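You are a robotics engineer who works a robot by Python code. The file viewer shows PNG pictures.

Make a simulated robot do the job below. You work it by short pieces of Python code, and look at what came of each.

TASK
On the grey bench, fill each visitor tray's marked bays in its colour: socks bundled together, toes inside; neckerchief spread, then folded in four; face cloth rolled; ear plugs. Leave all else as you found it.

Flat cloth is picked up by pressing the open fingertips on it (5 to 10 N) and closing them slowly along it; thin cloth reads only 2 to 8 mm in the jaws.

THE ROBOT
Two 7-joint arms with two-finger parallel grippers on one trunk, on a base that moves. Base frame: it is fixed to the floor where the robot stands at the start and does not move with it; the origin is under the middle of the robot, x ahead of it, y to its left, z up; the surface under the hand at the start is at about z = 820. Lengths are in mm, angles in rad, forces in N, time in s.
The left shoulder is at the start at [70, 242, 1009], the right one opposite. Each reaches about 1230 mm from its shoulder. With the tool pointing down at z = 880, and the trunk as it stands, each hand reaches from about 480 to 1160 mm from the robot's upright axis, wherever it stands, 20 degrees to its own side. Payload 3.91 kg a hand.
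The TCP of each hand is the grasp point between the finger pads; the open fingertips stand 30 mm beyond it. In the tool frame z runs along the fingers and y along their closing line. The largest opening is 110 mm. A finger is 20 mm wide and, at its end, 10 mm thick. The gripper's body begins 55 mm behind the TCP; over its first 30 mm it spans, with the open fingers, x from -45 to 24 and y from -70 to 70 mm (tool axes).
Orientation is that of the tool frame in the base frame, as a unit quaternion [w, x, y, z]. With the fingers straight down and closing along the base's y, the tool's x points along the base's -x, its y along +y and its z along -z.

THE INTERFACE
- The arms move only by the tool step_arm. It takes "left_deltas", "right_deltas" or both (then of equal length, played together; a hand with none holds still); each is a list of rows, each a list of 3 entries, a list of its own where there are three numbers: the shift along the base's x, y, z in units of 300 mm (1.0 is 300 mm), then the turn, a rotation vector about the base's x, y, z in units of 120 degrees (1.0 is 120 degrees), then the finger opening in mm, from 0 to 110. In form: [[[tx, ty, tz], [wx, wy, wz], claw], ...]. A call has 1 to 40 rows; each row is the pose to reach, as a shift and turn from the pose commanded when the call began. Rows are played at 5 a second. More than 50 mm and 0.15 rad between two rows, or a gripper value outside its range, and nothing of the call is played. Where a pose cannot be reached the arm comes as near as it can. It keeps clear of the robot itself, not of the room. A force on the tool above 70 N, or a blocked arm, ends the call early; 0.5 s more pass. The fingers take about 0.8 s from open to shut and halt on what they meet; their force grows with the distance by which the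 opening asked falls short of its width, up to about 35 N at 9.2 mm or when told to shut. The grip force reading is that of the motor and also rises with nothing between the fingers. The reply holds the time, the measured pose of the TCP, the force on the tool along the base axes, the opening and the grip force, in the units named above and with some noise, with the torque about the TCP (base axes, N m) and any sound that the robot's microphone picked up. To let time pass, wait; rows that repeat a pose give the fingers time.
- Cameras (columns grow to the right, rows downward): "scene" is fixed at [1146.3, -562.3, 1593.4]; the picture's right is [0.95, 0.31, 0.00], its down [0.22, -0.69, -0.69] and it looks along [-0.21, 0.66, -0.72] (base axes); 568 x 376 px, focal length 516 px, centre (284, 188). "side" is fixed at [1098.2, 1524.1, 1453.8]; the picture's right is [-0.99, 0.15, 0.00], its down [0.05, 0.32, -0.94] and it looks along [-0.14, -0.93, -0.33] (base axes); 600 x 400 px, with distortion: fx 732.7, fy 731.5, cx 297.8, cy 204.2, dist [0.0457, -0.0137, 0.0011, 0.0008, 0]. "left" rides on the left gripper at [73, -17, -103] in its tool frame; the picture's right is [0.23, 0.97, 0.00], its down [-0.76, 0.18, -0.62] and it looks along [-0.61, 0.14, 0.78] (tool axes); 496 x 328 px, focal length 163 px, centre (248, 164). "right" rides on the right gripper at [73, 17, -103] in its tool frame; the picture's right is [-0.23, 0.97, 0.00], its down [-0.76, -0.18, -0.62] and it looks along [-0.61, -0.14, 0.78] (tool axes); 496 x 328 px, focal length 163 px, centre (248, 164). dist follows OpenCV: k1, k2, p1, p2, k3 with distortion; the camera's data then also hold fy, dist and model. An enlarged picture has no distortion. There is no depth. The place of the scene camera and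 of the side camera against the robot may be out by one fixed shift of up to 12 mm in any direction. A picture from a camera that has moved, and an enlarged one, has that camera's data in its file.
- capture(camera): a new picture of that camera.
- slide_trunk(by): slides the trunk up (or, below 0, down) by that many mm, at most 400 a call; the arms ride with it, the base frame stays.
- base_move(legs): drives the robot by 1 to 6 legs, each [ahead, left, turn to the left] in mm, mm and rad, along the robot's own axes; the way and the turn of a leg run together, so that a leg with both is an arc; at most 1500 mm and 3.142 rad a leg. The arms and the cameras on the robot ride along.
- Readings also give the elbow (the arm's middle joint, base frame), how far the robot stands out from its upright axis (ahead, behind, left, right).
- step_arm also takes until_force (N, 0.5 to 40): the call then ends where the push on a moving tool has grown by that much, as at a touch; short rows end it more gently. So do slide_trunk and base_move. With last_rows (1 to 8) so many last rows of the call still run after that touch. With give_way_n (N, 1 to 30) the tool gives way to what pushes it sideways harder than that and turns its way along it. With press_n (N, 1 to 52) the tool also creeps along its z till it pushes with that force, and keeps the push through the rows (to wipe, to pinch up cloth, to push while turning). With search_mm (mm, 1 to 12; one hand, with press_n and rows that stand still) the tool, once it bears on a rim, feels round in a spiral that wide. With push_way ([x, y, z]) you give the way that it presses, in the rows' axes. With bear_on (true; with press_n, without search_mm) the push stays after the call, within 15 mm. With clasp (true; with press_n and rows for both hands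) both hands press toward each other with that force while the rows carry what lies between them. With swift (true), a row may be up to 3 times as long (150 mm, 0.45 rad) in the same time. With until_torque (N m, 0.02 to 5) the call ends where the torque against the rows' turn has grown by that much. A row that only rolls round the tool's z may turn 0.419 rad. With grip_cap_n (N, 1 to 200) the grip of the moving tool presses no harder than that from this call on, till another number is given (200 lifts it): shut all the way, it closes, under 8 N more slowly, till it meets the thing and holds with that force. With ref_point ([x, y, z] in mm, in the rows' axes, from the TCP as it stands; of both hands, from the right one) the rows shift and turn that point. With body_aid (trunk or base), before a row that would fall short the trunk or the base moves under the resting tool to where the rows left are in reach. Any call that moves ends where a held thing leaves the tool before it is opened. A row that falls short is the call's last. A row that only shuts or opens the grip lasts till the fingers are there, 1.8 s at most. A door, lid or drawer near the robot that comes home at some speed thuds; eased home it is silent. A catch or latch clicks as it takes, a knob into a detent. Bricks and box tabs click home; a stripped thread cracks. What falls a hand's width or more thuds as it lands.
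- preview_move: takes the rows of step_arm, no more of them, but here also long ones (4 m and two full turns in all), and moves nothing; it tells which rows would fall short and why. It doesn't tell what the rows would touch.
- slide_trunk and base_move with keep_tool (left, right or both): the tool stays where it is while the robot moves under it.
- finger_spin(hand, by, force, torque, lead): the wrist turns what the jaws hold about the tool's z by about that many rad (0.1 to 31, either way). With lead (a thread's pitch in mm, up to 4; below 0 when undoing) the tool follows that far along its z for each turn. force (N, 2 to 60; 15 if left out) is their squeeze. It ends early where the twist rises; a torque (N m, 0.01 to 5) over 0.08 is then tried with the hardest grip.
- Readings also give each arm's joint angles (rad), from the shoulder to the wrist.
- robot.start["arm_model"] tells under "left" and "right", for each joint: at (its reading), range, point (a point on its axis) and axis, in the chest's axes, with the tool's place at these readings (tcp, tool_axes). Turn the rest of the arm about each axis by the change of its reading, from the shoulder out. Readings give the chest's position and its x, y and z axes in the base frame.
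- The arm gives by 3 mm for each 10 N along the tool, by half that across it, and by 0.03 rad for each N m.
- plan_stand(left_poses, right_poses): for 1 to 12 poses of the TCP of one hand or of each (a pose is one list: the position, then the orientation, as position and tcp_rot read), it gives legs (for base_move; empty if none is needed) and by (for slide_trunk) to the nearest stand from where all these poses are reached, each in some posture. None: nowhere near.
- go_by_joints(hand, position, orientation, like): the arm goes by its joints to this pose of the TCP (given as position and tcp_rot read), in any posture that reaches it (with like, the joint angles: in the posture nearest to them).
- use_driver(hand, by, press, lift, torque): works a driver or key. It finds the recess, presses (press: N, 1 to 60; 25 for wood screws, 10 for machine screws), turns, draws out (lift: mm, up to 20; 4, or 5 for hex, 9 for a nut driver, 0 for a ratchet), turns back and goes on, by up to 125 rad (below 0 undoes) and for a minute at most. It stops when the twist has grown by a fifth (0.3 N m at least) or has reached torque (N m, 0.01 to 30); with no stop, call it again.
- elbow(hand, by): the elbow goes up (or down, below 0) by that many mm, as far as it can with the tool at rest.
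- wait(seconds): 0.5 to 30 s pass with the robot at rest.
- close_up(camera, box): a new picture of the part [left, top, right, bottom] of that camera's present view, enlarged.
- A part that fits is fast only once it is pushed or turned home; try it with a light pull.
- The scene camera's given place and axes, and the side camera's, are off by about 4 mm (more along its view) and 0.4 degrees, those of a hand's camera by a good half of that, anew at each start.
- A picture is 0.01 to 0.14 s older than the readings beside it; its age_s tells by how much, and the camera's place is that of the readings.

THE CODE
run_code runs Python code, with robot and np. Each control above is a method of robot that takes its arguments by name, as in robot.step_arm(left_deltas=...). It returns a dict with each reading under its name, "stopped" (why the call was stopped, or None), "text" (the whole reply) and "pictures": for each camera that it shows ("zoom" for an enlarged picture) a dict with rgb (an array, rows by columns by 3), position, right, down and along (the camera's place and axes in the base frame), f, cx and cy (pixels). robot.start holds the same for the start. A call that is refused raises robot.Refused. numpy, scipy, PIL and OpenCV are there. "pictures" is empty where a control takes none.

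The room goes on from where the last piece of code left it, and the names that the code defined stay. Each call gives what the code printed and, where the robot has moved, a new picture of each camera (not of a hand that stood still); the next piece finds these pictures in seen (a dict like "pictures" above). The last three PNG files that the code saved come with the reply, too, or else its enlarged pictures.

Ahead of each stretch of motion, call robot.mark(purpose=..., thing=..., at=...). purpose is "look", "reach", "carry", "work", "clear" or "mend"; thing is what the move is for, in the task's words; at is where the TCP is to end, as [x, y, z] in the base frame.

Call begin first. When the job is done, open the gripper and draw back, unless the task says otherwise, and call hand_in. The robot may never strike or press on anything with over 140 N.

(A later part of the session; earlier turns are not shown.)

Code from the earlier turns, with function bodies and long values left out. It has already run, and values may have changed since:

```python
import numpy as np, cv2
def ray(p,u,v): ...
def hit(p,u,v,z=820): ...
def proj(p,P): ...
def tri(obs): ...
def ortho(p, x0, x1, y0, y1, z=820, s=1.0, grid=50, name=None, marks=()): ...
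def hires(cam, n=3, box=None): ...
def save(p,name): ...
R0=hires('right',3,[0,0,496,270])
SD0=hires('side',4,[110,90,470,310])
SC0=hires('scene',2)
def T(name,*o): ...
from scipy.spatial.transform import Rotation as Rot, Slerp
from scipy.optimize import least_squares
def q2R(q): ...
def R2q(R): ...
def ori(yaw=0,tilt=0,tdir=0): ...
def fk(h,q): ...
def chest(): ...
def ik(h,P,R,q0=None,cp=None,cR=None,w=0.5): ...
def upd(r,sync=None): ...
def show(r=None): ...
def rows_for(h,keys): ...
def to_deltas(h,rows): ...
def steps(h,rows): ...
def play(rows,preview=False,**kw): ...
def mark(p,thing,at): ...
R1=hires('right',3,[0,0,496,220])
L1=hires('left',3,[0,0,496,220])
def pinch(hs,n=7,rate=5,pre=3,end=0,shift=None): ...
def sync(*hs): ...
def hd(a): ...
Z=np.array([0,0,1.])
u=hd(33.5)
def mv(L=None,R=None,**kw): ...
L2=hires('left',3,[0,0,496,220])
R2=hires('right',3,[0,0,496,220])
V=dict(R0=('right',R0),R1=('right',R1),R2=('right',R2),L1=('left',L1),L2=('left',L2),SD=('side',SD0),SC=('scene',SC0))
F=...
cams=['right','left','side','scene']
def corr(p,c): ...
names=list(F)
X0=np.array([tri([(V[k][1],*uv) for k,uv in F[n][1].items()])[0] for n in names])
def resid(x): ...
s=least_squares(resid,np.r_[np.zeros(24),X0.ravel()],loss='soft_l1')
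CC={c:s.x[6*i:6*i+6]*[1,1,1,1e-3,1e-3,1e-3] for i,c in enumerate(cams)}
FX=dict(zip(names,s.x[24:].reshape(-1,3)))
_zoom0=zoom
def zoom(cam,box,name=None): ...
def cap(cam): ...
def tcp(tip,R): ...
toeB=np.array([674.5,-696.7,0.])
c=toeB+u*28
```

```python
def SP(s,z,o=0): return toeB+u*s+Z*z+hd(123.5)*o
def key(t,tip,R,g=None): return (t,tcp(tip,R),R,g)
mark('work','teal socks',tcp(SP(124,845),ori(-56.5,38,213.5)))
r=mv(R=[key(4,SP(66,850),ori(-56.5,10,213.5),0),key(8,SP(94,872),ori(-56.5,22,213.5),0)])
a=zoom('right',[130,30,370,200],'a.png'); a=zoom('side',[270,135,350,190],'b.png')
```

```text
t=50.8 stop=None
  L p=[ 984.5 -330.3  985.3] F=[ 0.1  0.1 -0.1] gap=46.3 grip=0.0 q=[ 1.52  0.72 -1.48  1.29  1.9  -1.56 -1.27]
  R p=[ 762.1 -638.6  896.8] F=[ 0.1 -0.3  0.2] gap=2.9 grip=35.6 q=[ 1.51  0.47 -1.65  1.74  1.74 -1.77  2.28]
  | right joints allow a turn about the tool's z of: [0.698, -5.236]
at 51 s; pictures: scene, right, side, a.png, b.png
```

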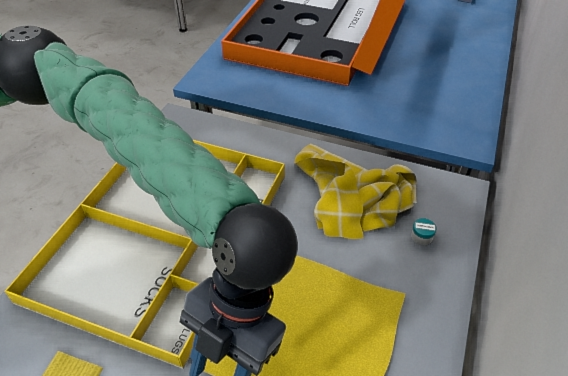

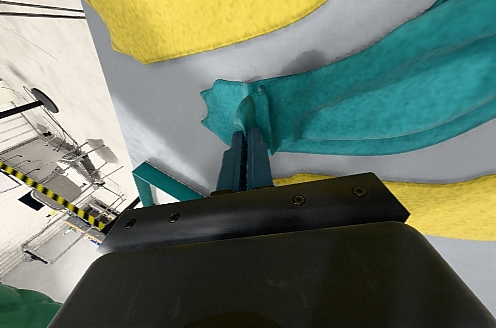

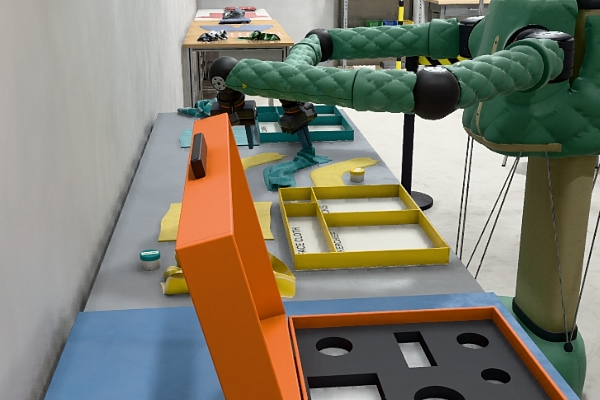

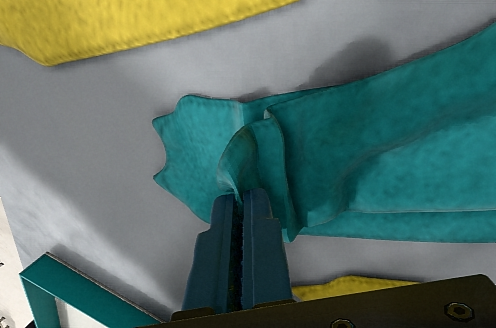

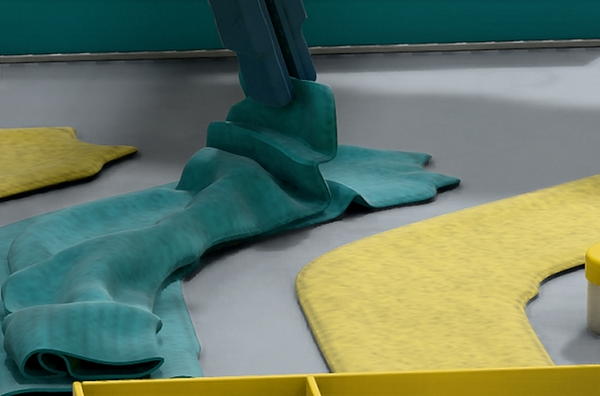

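```python
R1_=ori(-56.5,35,213.5); zt=R1_.as_matrix()[:,2]
r=mv(R=[key(3,SP(122,870),ori(-56.5,30,213.5),0),key(7,SP(132,846),R1_,0),key(9,SP(132,846),R1_,18)])
mark('reach','teal sock toes',SP(25,853))
r=mv(R=[key(4,SP(132,846)-zt*40,R1_,18),key(13,SP(50,890),ori(-56.5,0,33.5),44)])
a=zoom('right',[130,30,370,200],'a.png'); a=zoom('side',[270,135,350,190],'b.png')
p=hires('right',2,[100,0,400,220]); ortho(p,620,900,-760,-500,z=828,s=3,name='c.png',grid=20)
```

```text
t=53.4 stop=None
  L p=[ 984.7 -330.2  985.5] F=[ 0.2  0.1 -0.1] gap=46.3 grip=0.1 q=[ 1.53  0.72 -1.48  1.29  1.9  -1.57 -1.27]
  R p=[ 798.9 -614.4  867.8] F=[ 0.1 -0.1  0.1] gap=18.0 grip=0.2 q=[ 1.62  0.31 -1.89  1.5   1.97 -1.78  2.15]
  | right joints allow a turn about the tool's z of: [1.222, -5.061]
t=56.4 stop=None
  L p=[ 984.8 -330.   985.3] F=[0.1 0.  0. ] gap=46.3 grip=0.0 q=[ 1.53  0.72 -1.48  1.28  1.9  -1.56 -1.28]
  R p=[ 716.6 -669.3  917.2] F=[0.1 0.  0.2] gap=44.2 grip=0.1 q=[ 1.77  0.62 -1.9   2.05  1.6  -1.31  2.39]
  | right joints allow a turn about the tool's z of: [0.524, -5.236]
at 56 s; pictures: scene, right, side, a.png, b.png, c.png
```

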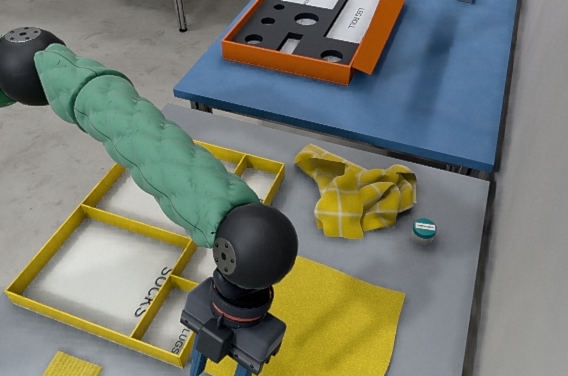

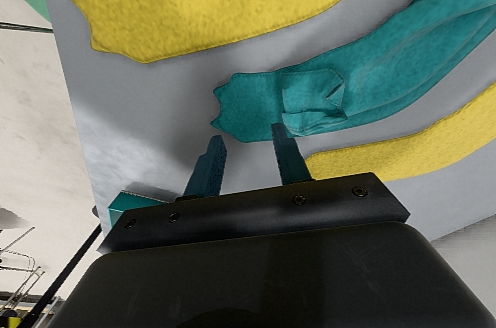

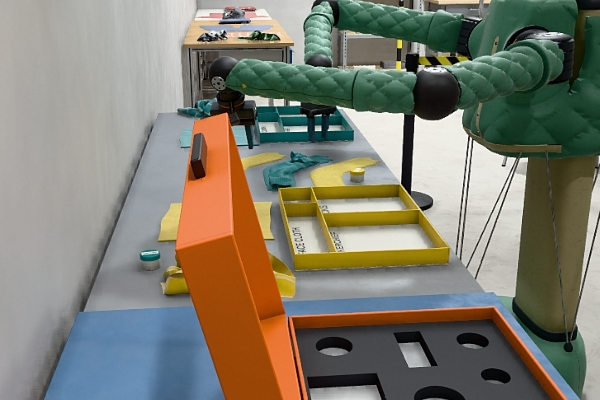

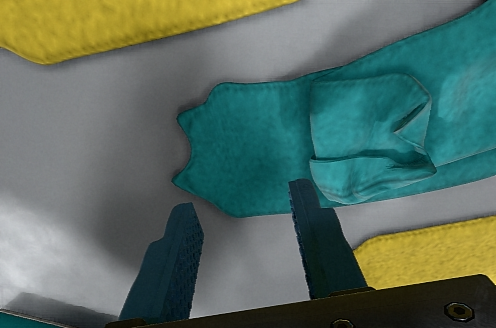

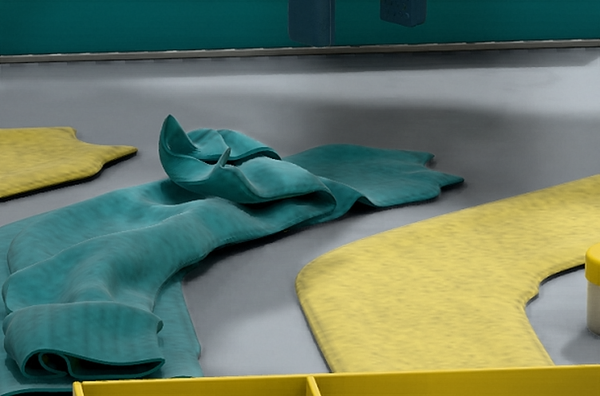

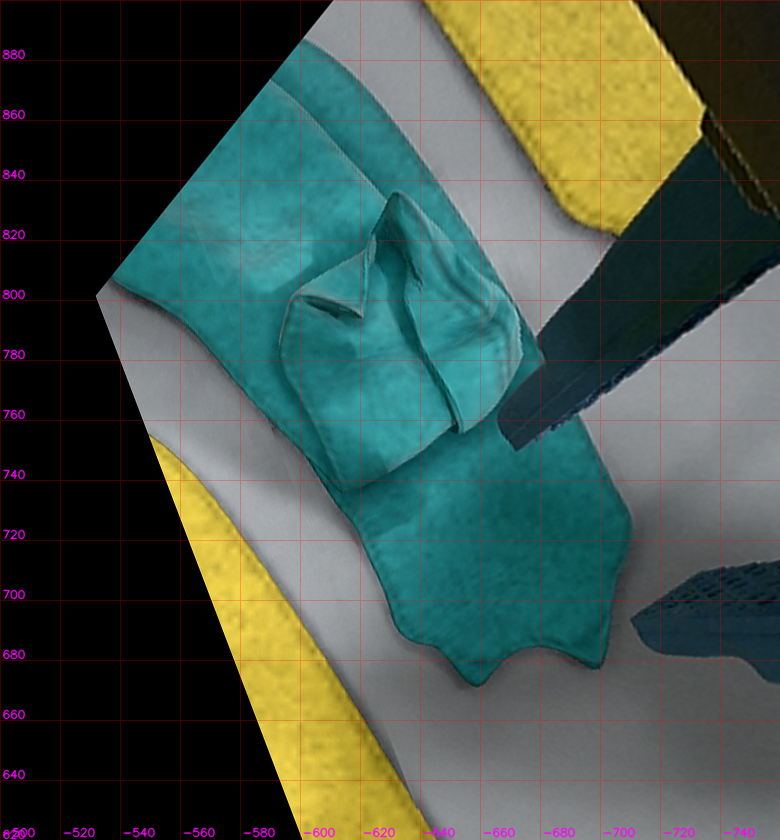

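```python
sync('right')
Rg=ori(-56.5,4,33.5)
r=mv(R=[key(5,SP(29,845,12),Rg,34),key(8,SP(29,824,12),Rg,34)])
r=pinch(['right'],n=7,rate=5,pre=3,shift={'right':u*6})
mark('work','teal socks',tcp(SP(140,852),ori(-56.5,35,213.5)))
r=mv(R=[key(4,SP(50,855,9),ori(-56.5,8,213.5),0),key(8,SP(85,880,4),ori(-56.5,22,213.5),0)])
a=zoom('right',[130,30,370,200],'a.png'); a=zoom('side',[270,135,350,190],'b.png')
```

```text
t=58.5 stop=None
  L p=[ 984.6 -330.3  985.5] F=[0.  0.1 0. ] gap=46.3 grip=0.0 q=[ 1.53  0.72 -1.48  1.28  1.9  -1.57 -1.27]
  R p=[ 689.7 -672.1  854.4] F=[0.1 0.3 0.4] gap=33.1 grip=0.2 q=[ 1.7   0.64 -1.96  2.12  1.43 -1.22  2.48]
  | right joints allow a turn about the tool's z of: [0.524, -5.411]
t=65.8 stop=None
  L p=[ 984.7 -330.2  985.5] F=[0.2 0.3 0. ] gap=46.3 grip=0.0 q=[ 1.53  0.72 -1.48  1.28  1.9  -1.57 -1.28]
  R p=[ 695.1 -668.7  851.6] F=[-1.2 -0.8  6.9] gap=4.3 grip=4.8 q=[ 1.69  0.63 -1.95  2.11  1.43 -1.22  2.48]
  | right joints allow a turn about the tool's z of: [0.524, -5.411]
t=67.9 stop=None
  L p=[ 984.6 -330.4  985.8] F=[-0.1  0.2 -0.1] gap=46.3 grip=0.1 q=[ 1.53  0.72 -1.48  1.29  1.9  -1.56 -1.27]
  R p=[ 752.6 -639.3  905.8] F=[-0.1  0.  -0.3] gap=4.3 grip=3.7 q=[ 1.73  0.44 -1.91  1.77  1.9  -1.58  2.25]
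  | right joints allow a turn about the tool's z of: [1.047, -5.236]
at 68 s; pictures: scene, right, side, a.png, b.png
```

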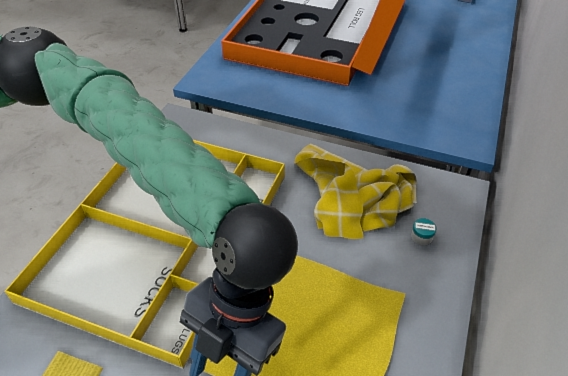

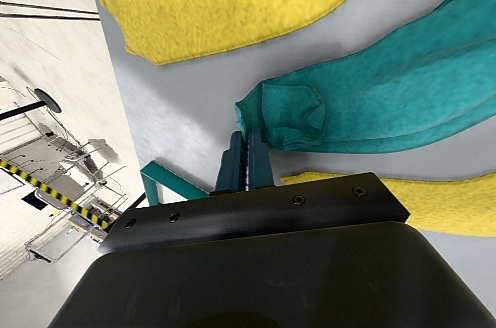

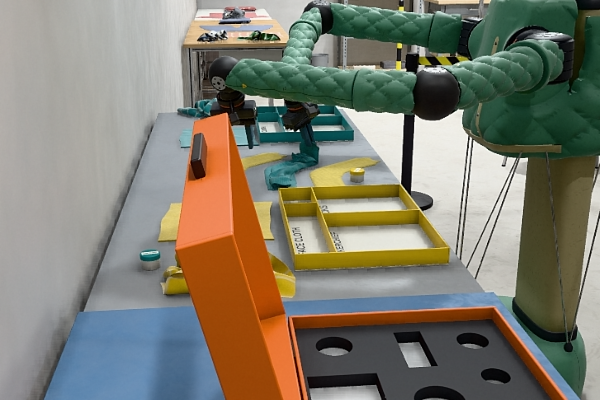

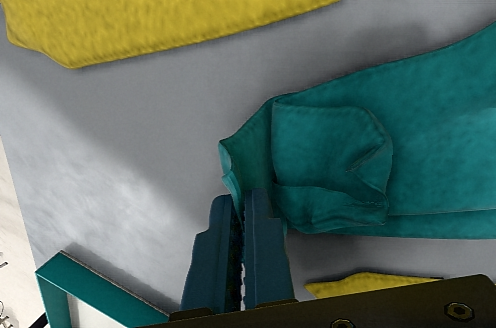

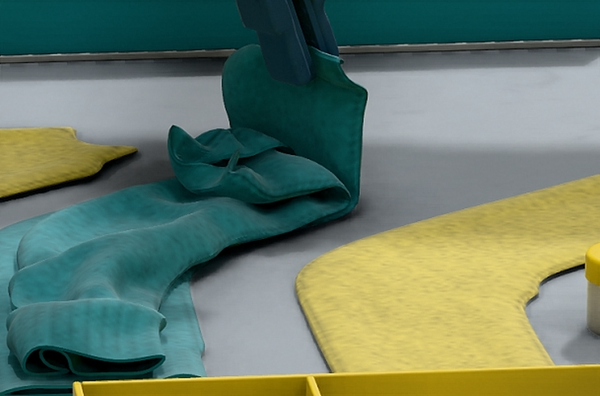

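```python
R1_=ori(-56.5,35,213.5); zt=R1_.as_matrix()[:,2]
r=mv(R=[key(4,SP(122,872,2),ori(-56.5,31,213.5),0),key(8,SP(136,850,0),R1_,0),key(10,SP(136,850),R1_,18)])
mark('reach','teal socks',SP(98,855))
r=mv(R=[key(4,SP(136,850)-zt*35,R1_,18),key(12,SP(100,885),ori(-56.5,6,33.5),38)])
a=zoom('right',[130,30,370,200],'a.png'); a=zoom('side',[270,135,350,190],'b.png')
p=hires('right',2,[100,0,400,220]); ortho(p,680,920,-720,-480,z=838,s=3,name='c.png',grid=20,marks=[SP(s,0) for s in range(60,200,20)])
```

```text
t=70.3 stop=None
  L p=[ 984.7 -329.9  985.5] F=[0.1 0.3 0.1] gap=46.3 grip=0.2 q=[ 1.53  0.72 -1.48  1.29  1.9  -1.57 -1.27]
  R p=[ 802.9 -611.1  872.4] F=[-0.1 -0.2 -0.2] gap=17.8 grip=0.0 q=[ 1.66  0.29 -1.95  1.48  2.02 -1.75  2.12]
  | right joints allow a turn about the tool's z of: [1.222, -5.061]
t=73.4 stop=None
  L p=[ 985.2 -330.4  985.2] F=[0.  0.3 0.2] gap=46.3 grip=0.0 q=[ 1.53  0.72 -1.48  1.28  1.9  -1.56 -1.28]
  R p=[ 755.5 -642.6  911.9] F=[0.2 0.1 0.3] gap=38.6 grip=0.1 q=[ 1.75  0.58 -1.9   1.99  1.53 -1.24  2.4 ]
  | right joints allow a turn about the tool's z of: [0.524, -5.236]
at 73 s; pictures: scene, right, side, a.png, b.png, c.png
```

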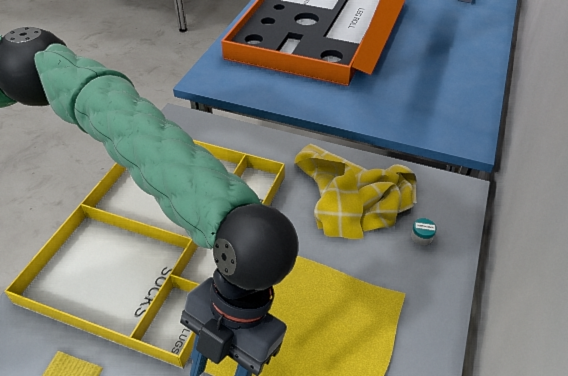

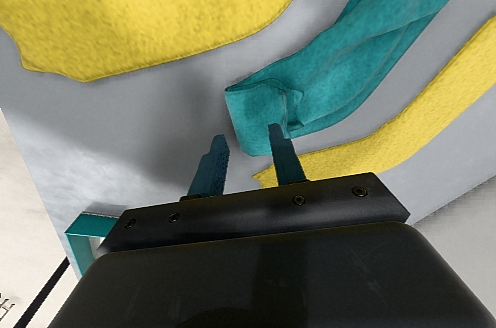

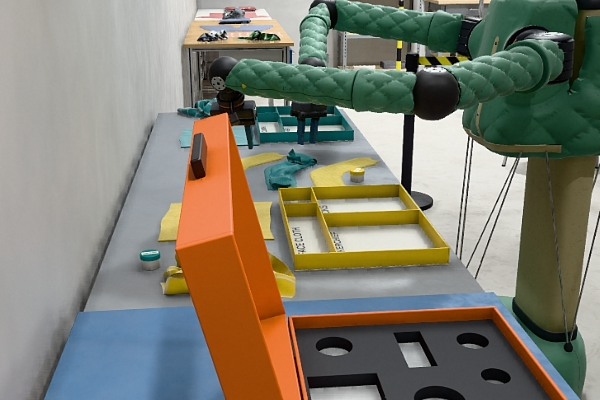

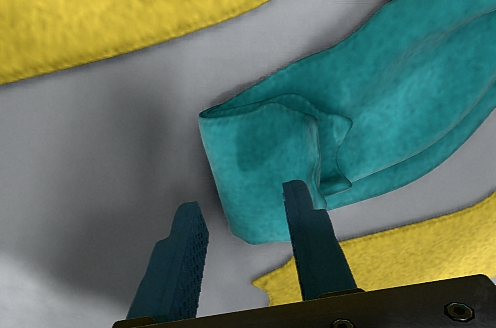

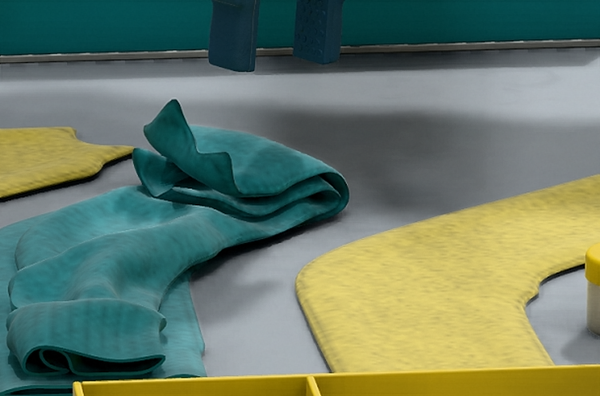

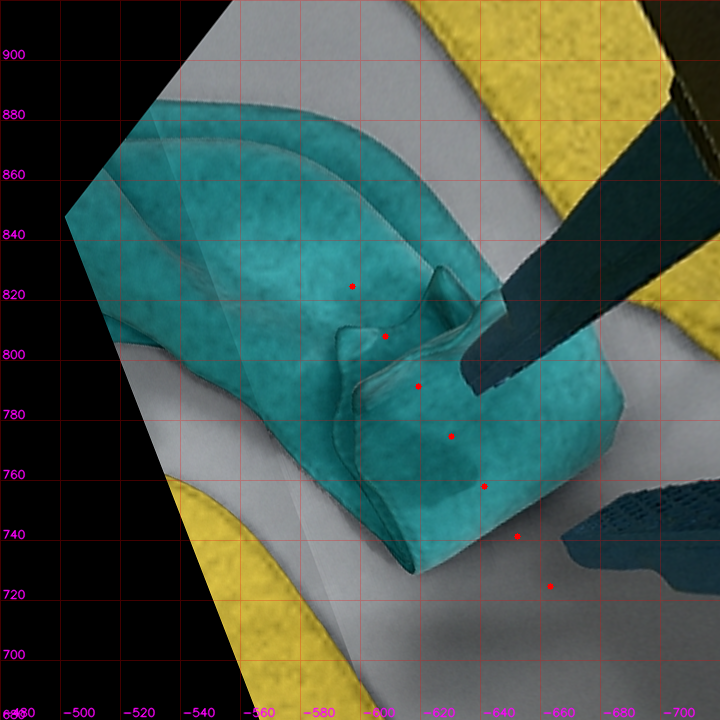

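```python
sync('right')
Rg=ori(-56.5,7,33.5)
r=mv(R=[key(4,SP(102,850,-2),Rg,38),key(8,SP(102,829,-2),Rg,38)])
r=pinch(['right'],n=7,rate=5,pre=3,shift={'right':u*4})
mark('work','teal socks',tcp(SP(205,848),ori(-50,38,220)))
r=mv(R=[key(4,SP(122,856,-1),ori(-56.5,6,213.5),0),key(8,SP(156,882,0),ori(-55,22,215),0)])
a=zoom('right',[130,30,370,200],'a.png'); a=zoom('side',[255,130,345,190],'b.png')
```

```text
t=75.3 stop=None
  L p=[ 985.  -330.6  985.6] F=[ 0.   0.2 -0.1] gap=46.3 grip=0.0 q=[ 1.53  0.72 -1.48  1.28  1.9  -1.57 -1.27]
  R p=[ 757.3 -644.   859.7] F=[ 0.1 -0.2  1. ] gap=38.9 grip=0.1 q=[ 1.7   0.57 -1.94  1.98  1.44 -1.18  2.42]
  | right joints allow a turn about the tool's z of: [0.524, -5.411]
t=77.6 stop=None
  L p=[ 984.9 -330.6  985.5] F=[ 0.   0.2 -0.1] gap=46.3 grip=0.0 q=[ 1.53  0.72 -1.48  1.28  1.9  -1.57 -1.28]
  R p=[ 761.  -641.7  857. ] F=[-1.4 -0.7  7.7] gap=7.7 grip=24.7 q=[ 1.69  0.57 -1.93  1.97  1.44 -1.18  2.41]
  | right joints allow a turn about the tool's z of: [0.524, -5.411]
t=79.8 stop=None
  L p=[ 985.  -330.8  985.7] F=[0.  0.2 0. ] gap=46.3 grip=0.0 q=[ 1.53  0.72 -1.48  1.29  1.9  -1.57 -1.27]
  R p=[ 814.4 -604.6  907.2] F=[ 0.1 -0.2 -0.2] gap=7.0 grip=22.7 q=[ 1.72  0.34 -1.9   1.58  1.91 -1.61  2.14]
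  | right joints allow a turn about the tool's z of: [1.222, -5.061]
at 80 s; pictures: scene, right, side, a.png, b.png
```

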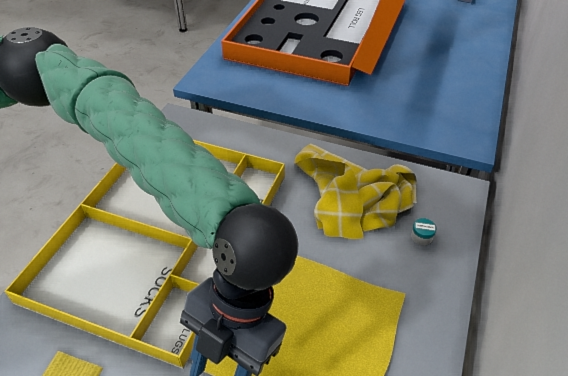

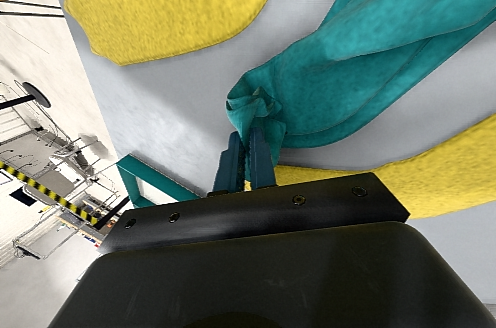

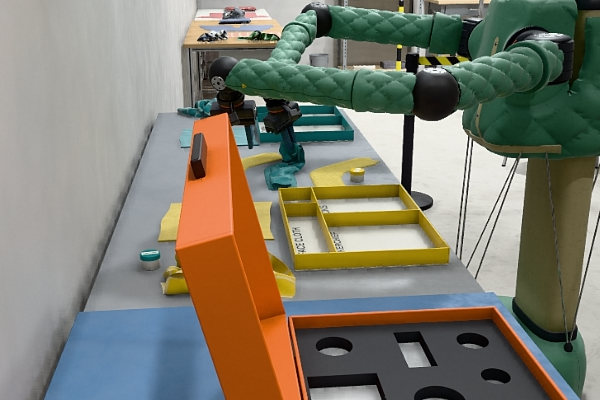

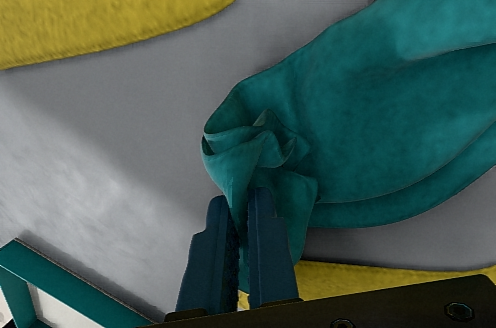

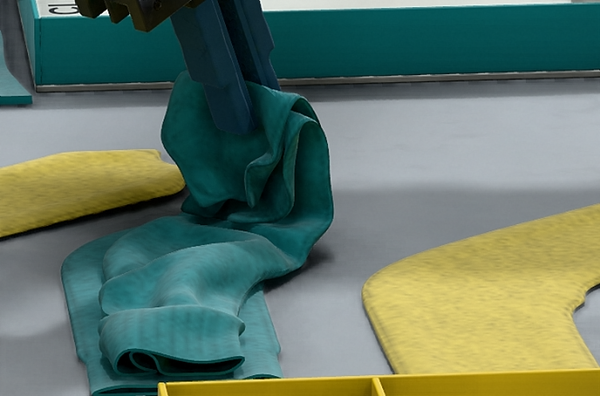

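```python
R1_=ori(-48,38,222); zt=R1_.as_matrix()[:,2]; e=SP(206,848,8)
r=mv(R=[key(4,SP(190,872,4),ori(-51,33,219),0),key(8,e,R1_,0),key(10,e,R1_,24)])
mark('reach','teal socks',SP(165,858,3))
r=mv(R=[key(4,e-zt*38,R1_,24),key(12,SP(165,895,2),ori(-45,7,45),44)])
a=zoom('right',[130,30,370,200],'a.png'); a=zoom('side',[250,135,340,195],'b.png')
p=hires('right',2,[100,0,496,220]); ortho(p,730,950,-680,-420,z=838,s=3,name='c.png',grid=20,marks=[SP(s,0) for s in range(120,240,20)])
```

```text
t=82.0 stop=None
  L p=[ 985.  -330.5  985.6] F=[0.  0.4 0. ] gap=46.3 grip=0.0 q=[ 1.53  0.72 -1.48  1.29  1.9  -1.57 -1.27]
  R p=[ 856.5 -563.8  868.7] F=[-0.1  0.  -0.3] gap=24.0 grip=0.0 q=[ 1.66  0.12 -2.    1.24  2.01 -1.84  1.9 ]
  | right joints allow a turn about the tool's z of: [1.396, -4.887]
t=84.8 stop=None
  L p=[ 984.9 -330.2  985.7] F=[0.1 0.2 0.2] gap=46.3 grip=0.1 q=[ 1.53  0.72 -1.48  1.28  1.9  -1.56 -1.27]
  R p=[ 808.6 -606.2  922.5] F=[ 0.2 -0.1  0.4] gap=44.2 grip=0.1 q=[ 1.76  0.5  -1.9   1.84  1.6  -1.2   2.12]
  | right joints allow a turn about the tool's z of: [0.873, -5.061]
at 85 s; pictures: scene, right, side, a.png, b.png, c.png
```

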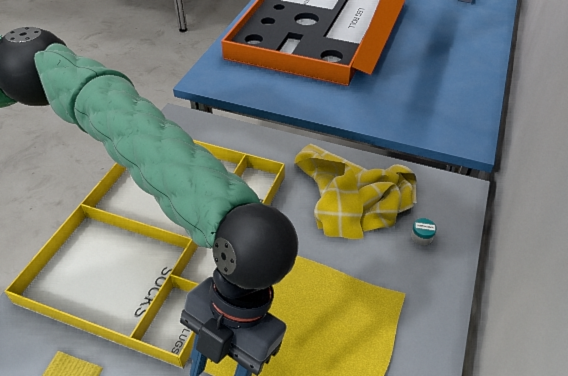

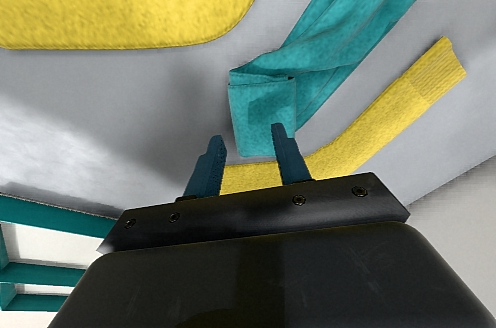

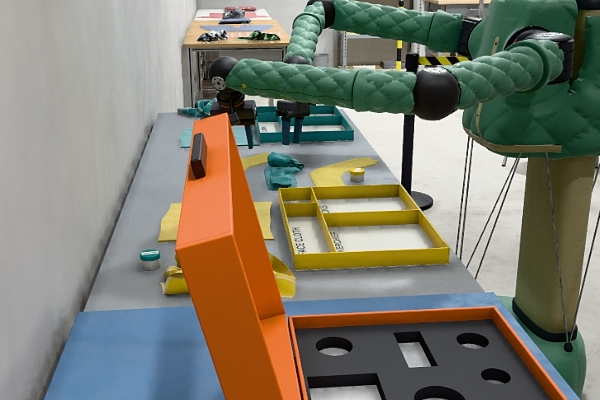

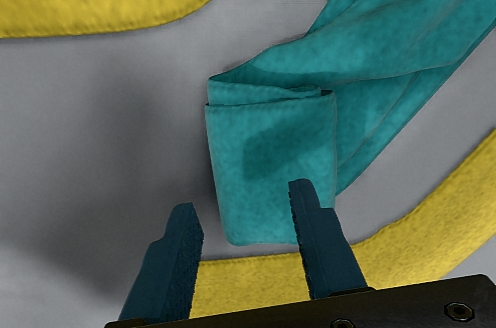

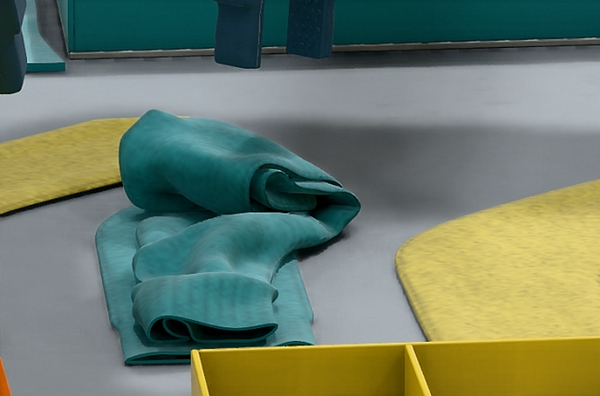

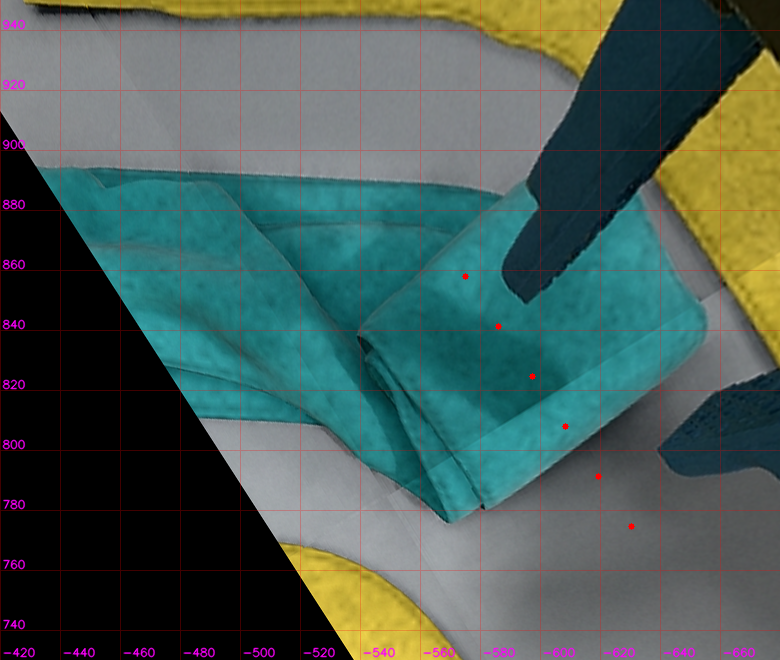

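```python
sync('right')
Rg=ori(-52,9,38); c=np.array([824,-601,0.])
r=mv(R=[key(4,c+Z*858,Rg,46),key(8,c+Z*831,Rg,46)])
r=pinch(['right'],n=7,rate=5,pre=3,shift={'right':hd(38)*3})
mark('work','teal socks',tcp([866,-492,854],ori(-4,38,266)))
r=mv(R=[key(4,[841,-586,860],ori(-44,4,226),0),key(9,[857,-553,890],ori(-24,20,246),0)])
a=zoom('right',[130,30,370,200],'a.png'); a=zoom('side',[245,125,335,195],'b.png')
```

```text
t=86.9 stop=None
  L p=[ 984.9 -330.4  985.9] F=[-0.1  0.2  0.3] gap=46.3 grip=0.1 q=[ 1.53  0.72 -1.48  1.28  1.9  -1.57 -1.27]
  R p=[ 820.9 -604.2  862. ] F=[-0.2 -0.1  3.9] gap=44.2 grip=0.4 q=[ 1.71  0.48 -1.94  1.81  1.5  -1.12  2.26]
  | right joints allow a turn about the tool's z of: [0.698, -5.236]
t=89.8 stop=None
  L p=[ 985.  -330.5  985.5] F=[0.  0.2 0.2] gap=46.3 grip=0.0 q=[ 1.53  0.72 -1.48  1.28  1.9  -1.57 -1.27]
  R p=[ 822.8 -602.4  862.6] F=[0.1 0.8 7. ] gap=9.8 grip=35.0 q=[ 1.7   0.48 -1.94  1.81  1.5  -1.13  2.26]
  | right joints allow a turn about the tool's z of: [0.698, -5.236]
t=92.0 stop=None
  L p=[ 985.  -330.8  985.6] F=[-0.1  0.3  0.2] gap=46.3 grip=0.0 q=[ 1.53  0.72 -1.48  1.29  1.9  -1.56 -1.27]
  R p=[ 861.5 -543.7  915. ] F=[-0.1 -0.3 -0.5] gap=9.6 grip=33.5 q=[ 1.74  0.19 -1.93  1.44  1.79 -1.62  1.61]
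  | right joints allow a turn about the tool's z of: [1.396, -4.538]
at 92 s; pictures: scene, right, side, a.png, b.png
```

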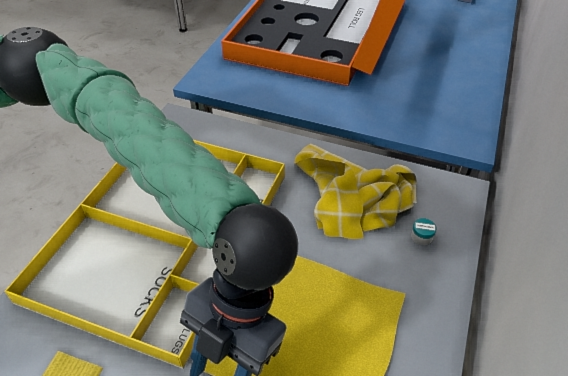

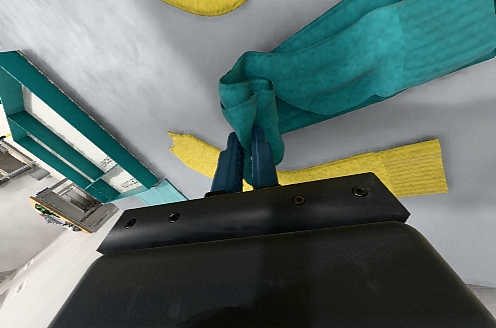

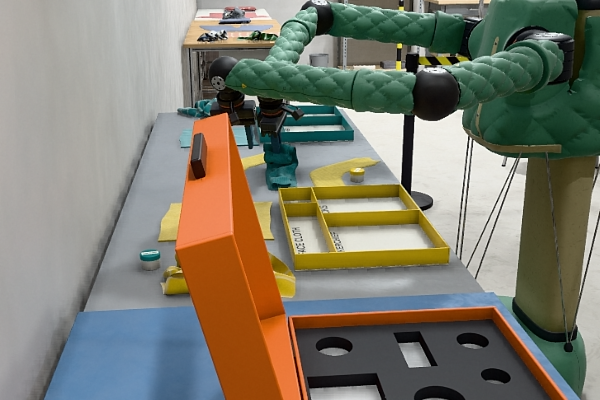

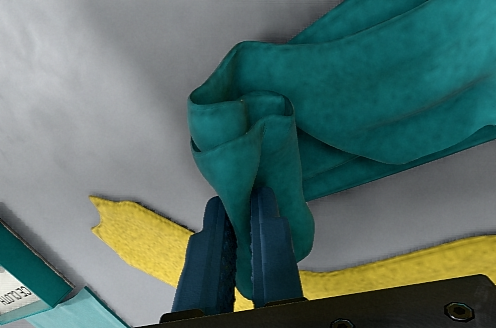

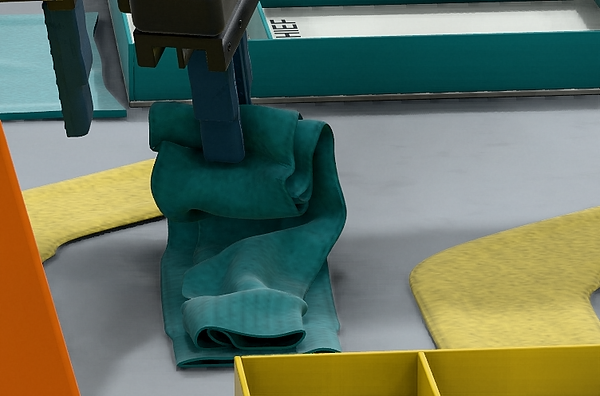

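```python
R1_=ori(-2,38,268); zt=R1_.as_matrix()[:,2]; e=np.array([856,-488,856.])
r=mv(L=[(8,[1085,-300,990],ori(-115,25,-135),44)],R=[key(5,[857,-510,882],ori(-9,32,261),0),key(9,e,R1_,0),key(11,e,R1_,28)])
mark('reach','teal socks',[858,-528,862])
r=mv(R=[key(4,e-zt*42,R1_,28),key(12,[858,-528,905],ori(0,9,90),52)])
a=zoom('right',[130,30,370,200],'a.png'); a=zoom('side',[245,135,335,200],'b.png')
p=hires('right',2,[100,0,496,220]); ortho(p,760,950,-620,-340,z=838,s=3,name='c.png',grid=20)
```

```text
t=94.7 stop=None
  L p=[1085.2 -300.5  990.6] F=[-0.1  0.2  0.1] gap=43.2 grip=0.1 q=[ 1.56  0.44 -1.51  0.68  1.9  -1.82 -1.73]
  R p=[ 857.2 -469.3  876.8] F=[-0.1 -0.1  0.1] gap=28.1 grip=0.4 q=[ 1.72 -0.07 -2.06  1.27  1.69 -1.79  1.3 ]
  | left joints allow a turn about the tool's z of: [1.222, -4.887] right joints allow a turn about the tool's z of: [1.745, -4.189]
t=97.9 stop=None
  L p=[1085.3 -300.4  990.5] F=[-0.2 -0.1  0. ] gap=43.2 grip=0.0 q=[ 1.56  0.44 -1.51  0.67  1.9  -1.82 -1.74]
  R p=[ 858.7 -532.7  931.6] F=[0.2 0.  0.2] gap=52.1 grip=0.1 q=[ 1.68  0.38 -1.78  1.63  1.7  -1.25  1.23]
  | right joints allow a turn about the tool's z of: [1.745, -4.189]
at 98 s; pictures: scene, right, left, side, a.png, b.png, c.png
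```

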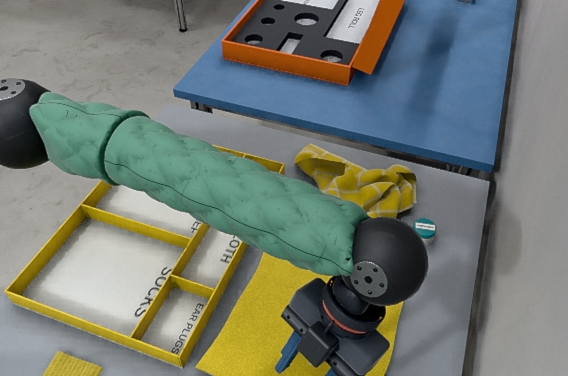

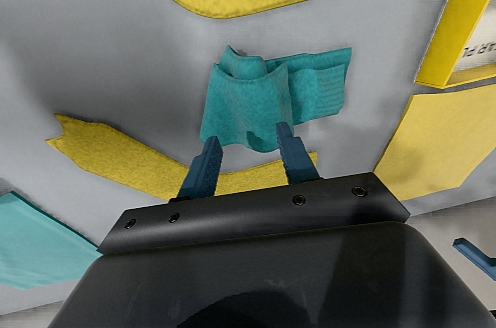

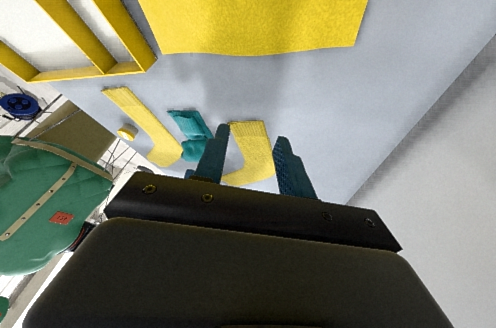

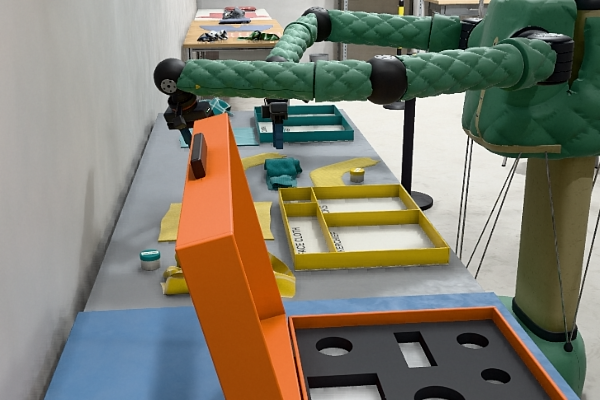

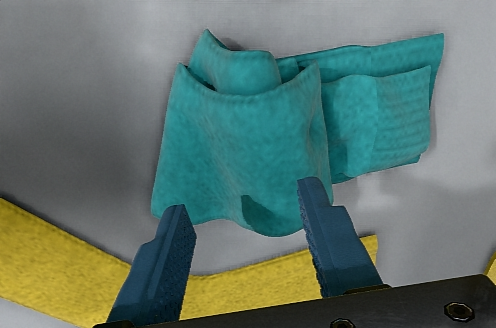

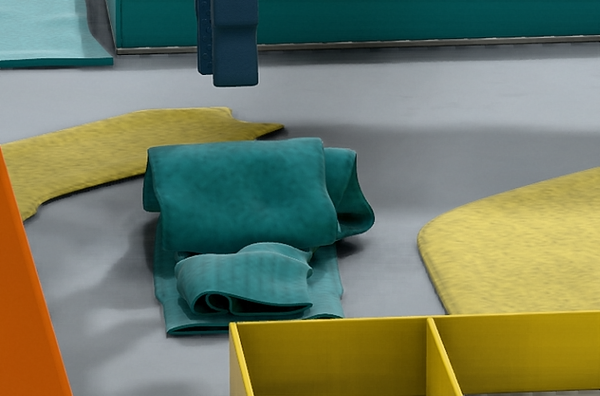

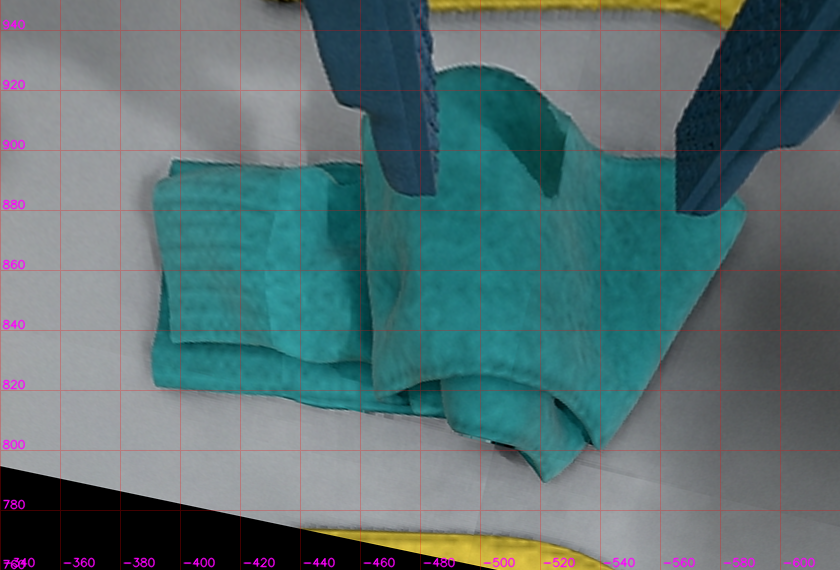

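```python
sync('right')
Rg=ori(-10,9,80); c=np.array([850,-538,0.])
r=mv(R=[key(4,c+Z*862,Rg,66),key(8,c+Z*832,Rg,66)])
r=pinch(['right'],n=7,rate=6,pre=3,shift={'right':hd(80)*14})
mark('work','teal socks',tcp([856,-402,858],ori(0,38,270)))
r=mv(R=[key(4,[853,-505,864],ori(-7,4,263),0),key(9,[855,-468,898],ori(-3,20,267),0)])
a=zoom('right',[130,30,370,200],'a.png'); a=zoom('side',[235,125,335,200],'b.png')
```

```text
t=99.7 stop=None
  L p=[1085.  -300.6  990.9] F=[0.1 0.1 0.2] gap=43.2 grip=0.0 q=[ 1.56  0.44 -1.51  0.67  1.9  -1.82 -1.74]
  R p=[ 849.1 -542.4  862.9] F=[ 0.4 -0.7  3.5] gap=66.0 grip=0.1 q=[ 1.62  0.39 -1.83  1.65  1.61 -1.17  1.43]
  | right joints allow a turn about the tool's z of: [1.571, -4.363]
t=103.0 stop=None
  L p=[1085.2 -300.6  990.6] F=[-0.2  0.   0. ] gap=43.2 grip=0.0 q=[ 1.56  0.44 -1.51  0.67  1.9  -1.82 -1.74]
  R p=[ 851.9 -528.7  862.9] F=[ 0.7 -1.6  7.5] gap=12.7 grip=32.9 q=[ 1.61  0.36 -1.82  1.63  1.61 -1.18  1.43]
  | right joints allow a turn about the tool's z of: [1.571, -4.363]
t=105.2 stop=None
  L p=[1085.2 -300.8  990.8] F=[0.2 0.2 0.5] gap=43.2 grip=0.1 q=[ 1.57  0.44 -1.51  0.68  1.9  -1.82 -1.73]
  R p=[ 854.9 -457.5  923. ] F=[-0.1 -0.1 -0.3] gap=11.8 grip=28.7 q=[ 1.74  0.05 -1.91  1.39  1.71 -1.62  1.34]
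  | right joints allow a turn about the tool's z of: [1.745, -4.189]
at 105 s; pictures: scene, right, side, a.png, b.png
```

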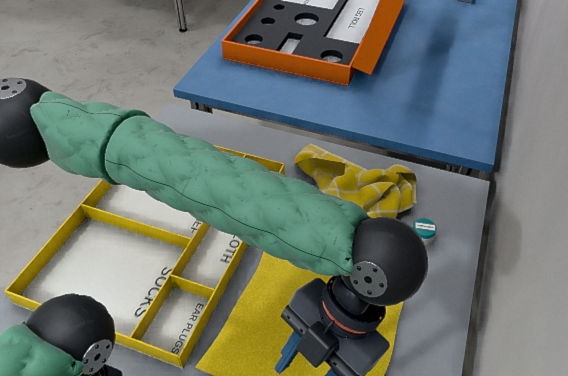

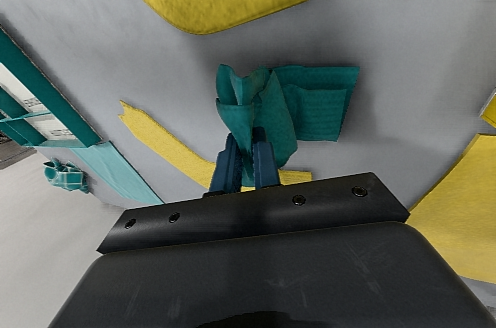

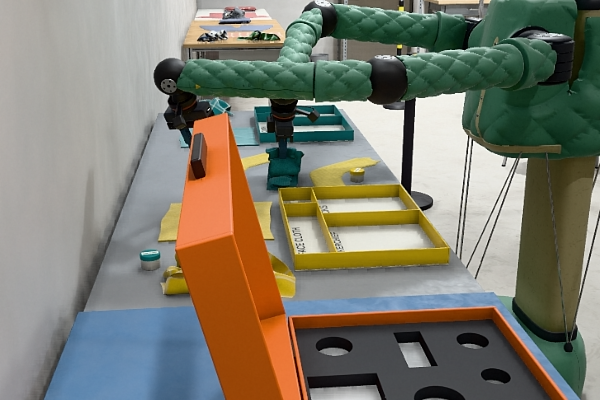

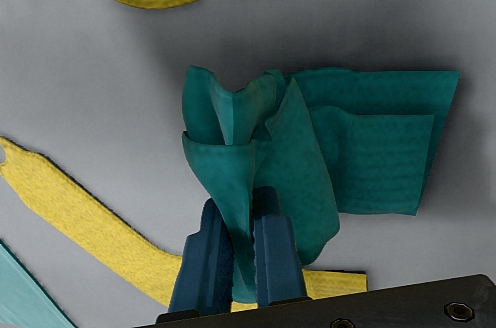

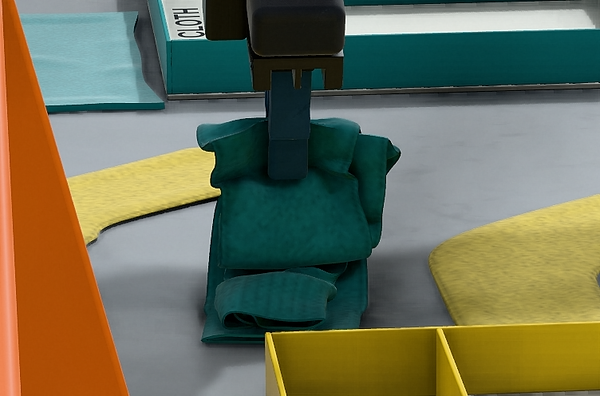

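```python
R1_=ori(0,36,270); zt=R1_.as_matrix()[:,2]; e=np.array([856,-403,860.])
r=mv(R=[key(5,[856,-422,888],ori(0,31,270),0),key(9,e,R1_,0),key(11,e,R1_,32)])
mark('reach','teal socks',[856,-430,853])
r=mv(R=[key(4,e-zt*42,R1_,32),key(11,[856,-430,910],ori(0),104)])
a=zoom('right',[130,30,370,200],'a.png'); a=zoom('side',[235,135,335,205],'b.png')
p=hires('right',2,[100,0,400,220]); ortho(p,760,950,-540,-320,z=838,s=3,name='c.png',grid=20)
```

```text
t=108.2 stop=None
  L p=[1085.1 -300.6  990.7] F=[0.  0.1 0.2] gap=43.2 grip=0.0 q=[ 1.57  0.44 -1.51  0.68  1.9  -1.82 -1.73]
  R p=[ 855.4 -385.2  881.7] F=[ 0.   0.3 -0.1] gap=32.2 grip=0.4 q=[ 1.69 -0.2  -2.01  1.11  1.69 -1.81  1.25]
  | right joints allow a turn about the tool's z of: [1.745, -4.189]
t=111.0 stop=None
  L p=[1085.2 -300.1  990.5] F=[0.1 0.2 0.2] gap=43.2 grip=0.0 q=[ 1.56  0.44 -1.51  0.68  1.9  -1.82 -1.73]
  R p=[ 855.  -429.6  936.8] F=[-0.2 -0.2  0. ] gap=103.9 grip=0.0 q=[ 1.7   0.14 -1.79  1.46  1.71 -1.38  1.29]
  | right joints allow a turn about the tool's z of: [1.745, -4.189]
at 111 s; pictures: scene, right, side, a.png, b.png, c.png
```

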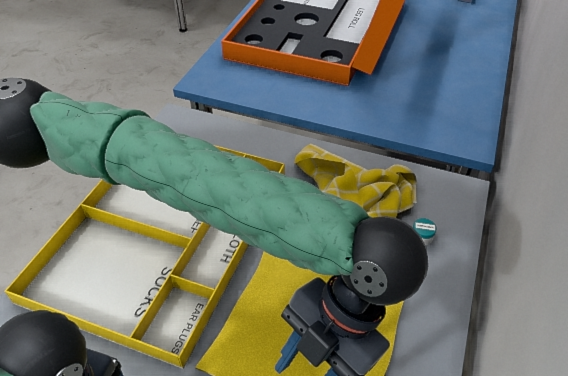

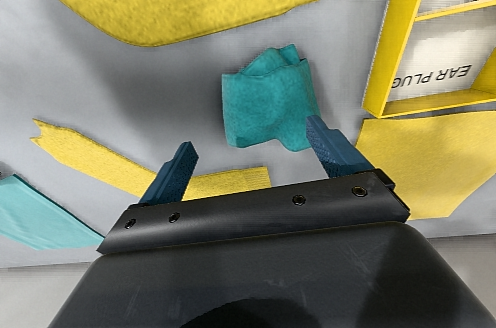

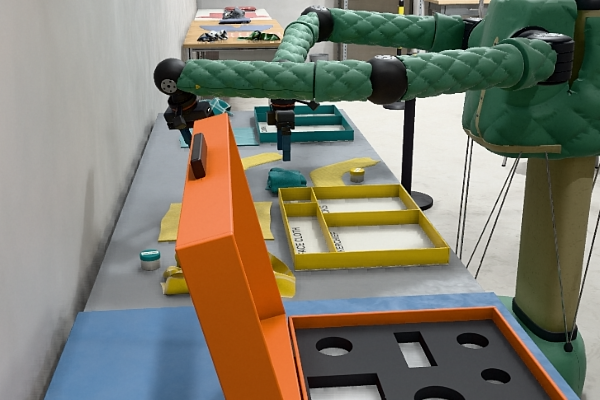

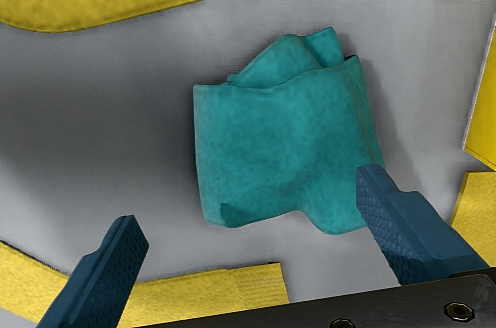

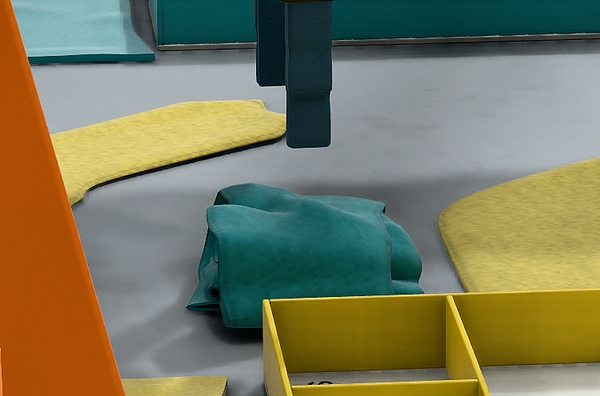

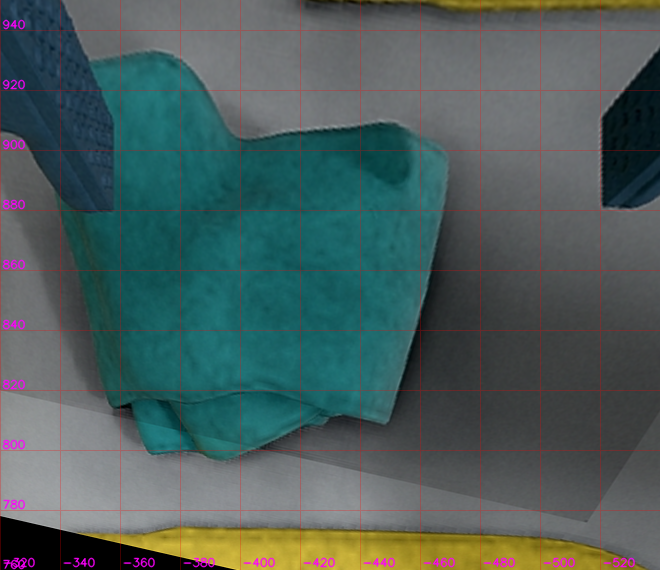

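```python
sync('right')
Rg=ori(-2)
r=mv(R=[(4,[848,-406,895],Rg,110),(9,[848,-404,851.5],Rg,110)])
r=mv(R=[(9,None,None,46),(10,None,None,0),(12,None,None,0)],grip_cap_n=8)
mark('carry','teal socks',[650,-1235,860])
r=mv(R=[(6,[843,-415,925],None,0)])
a=zoom('right',[130,30,370,200],'a.png'); a=zoom('side',[235,125,335,205],'b.png')
```

```text
t=113.0 stop=None
  L p=[1085.  -300.6  990.9] F=[0.  0.3 0.1] gap=43.2 grip=0.0 q=[ 1.57  0.44 -1.51  0.68  1.9  -1.82 -1.73]
  R p=[ 848.5 -404.3  852.4] F=[-0.3 -0.3  3.1] gap=109.0 grip=0.0 q=[ 1.61  0.09 -1.84  1.41  1.64 -1.32  1.35]
  | right joints allow a turn about the tool's z of: [1.92, -4.189]
t=125.9 stop=None
  L p=[1085.1 -300.6  990.7] F=[0.1 0.3 0.2] gap=43.2 grip=0.1 q=[ 1.57  0.44 -1.51  0.68  1.9  -1.82 -1.73]
  R p=[ 848.1 -404.3  851.9] F=[0.4 0.5 2.4] gap=27.6 grip=5.4 q=[ 1.61  0.09 -1.83  1.41  1.63 -1.32  1.35]
  | right joints allow a turn about the tool's z of: [1.92, -4.189]
t=127.8 stop=None
  L p=[1085.1 -300.6  990.4] F=[0.  0.1 0.2] gap=43.2 grip=0.0 q=[ 1.56  0.44 -1.51  0.68  1.9  -1.82 -1.73]
  R p=[ 843.7 -415.2  924.6] F=[-0.1  0.  -0.5] gap=26.2 grip=6.3 q=[ 1.69  0.12 -1.8   1.46  1.7  -1.38  1.36]
  | right joints allow a turn about the tool's z of: [2.094, -4.189]
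at 128 s; pictures: scene, right, side, a.png, b.png
```

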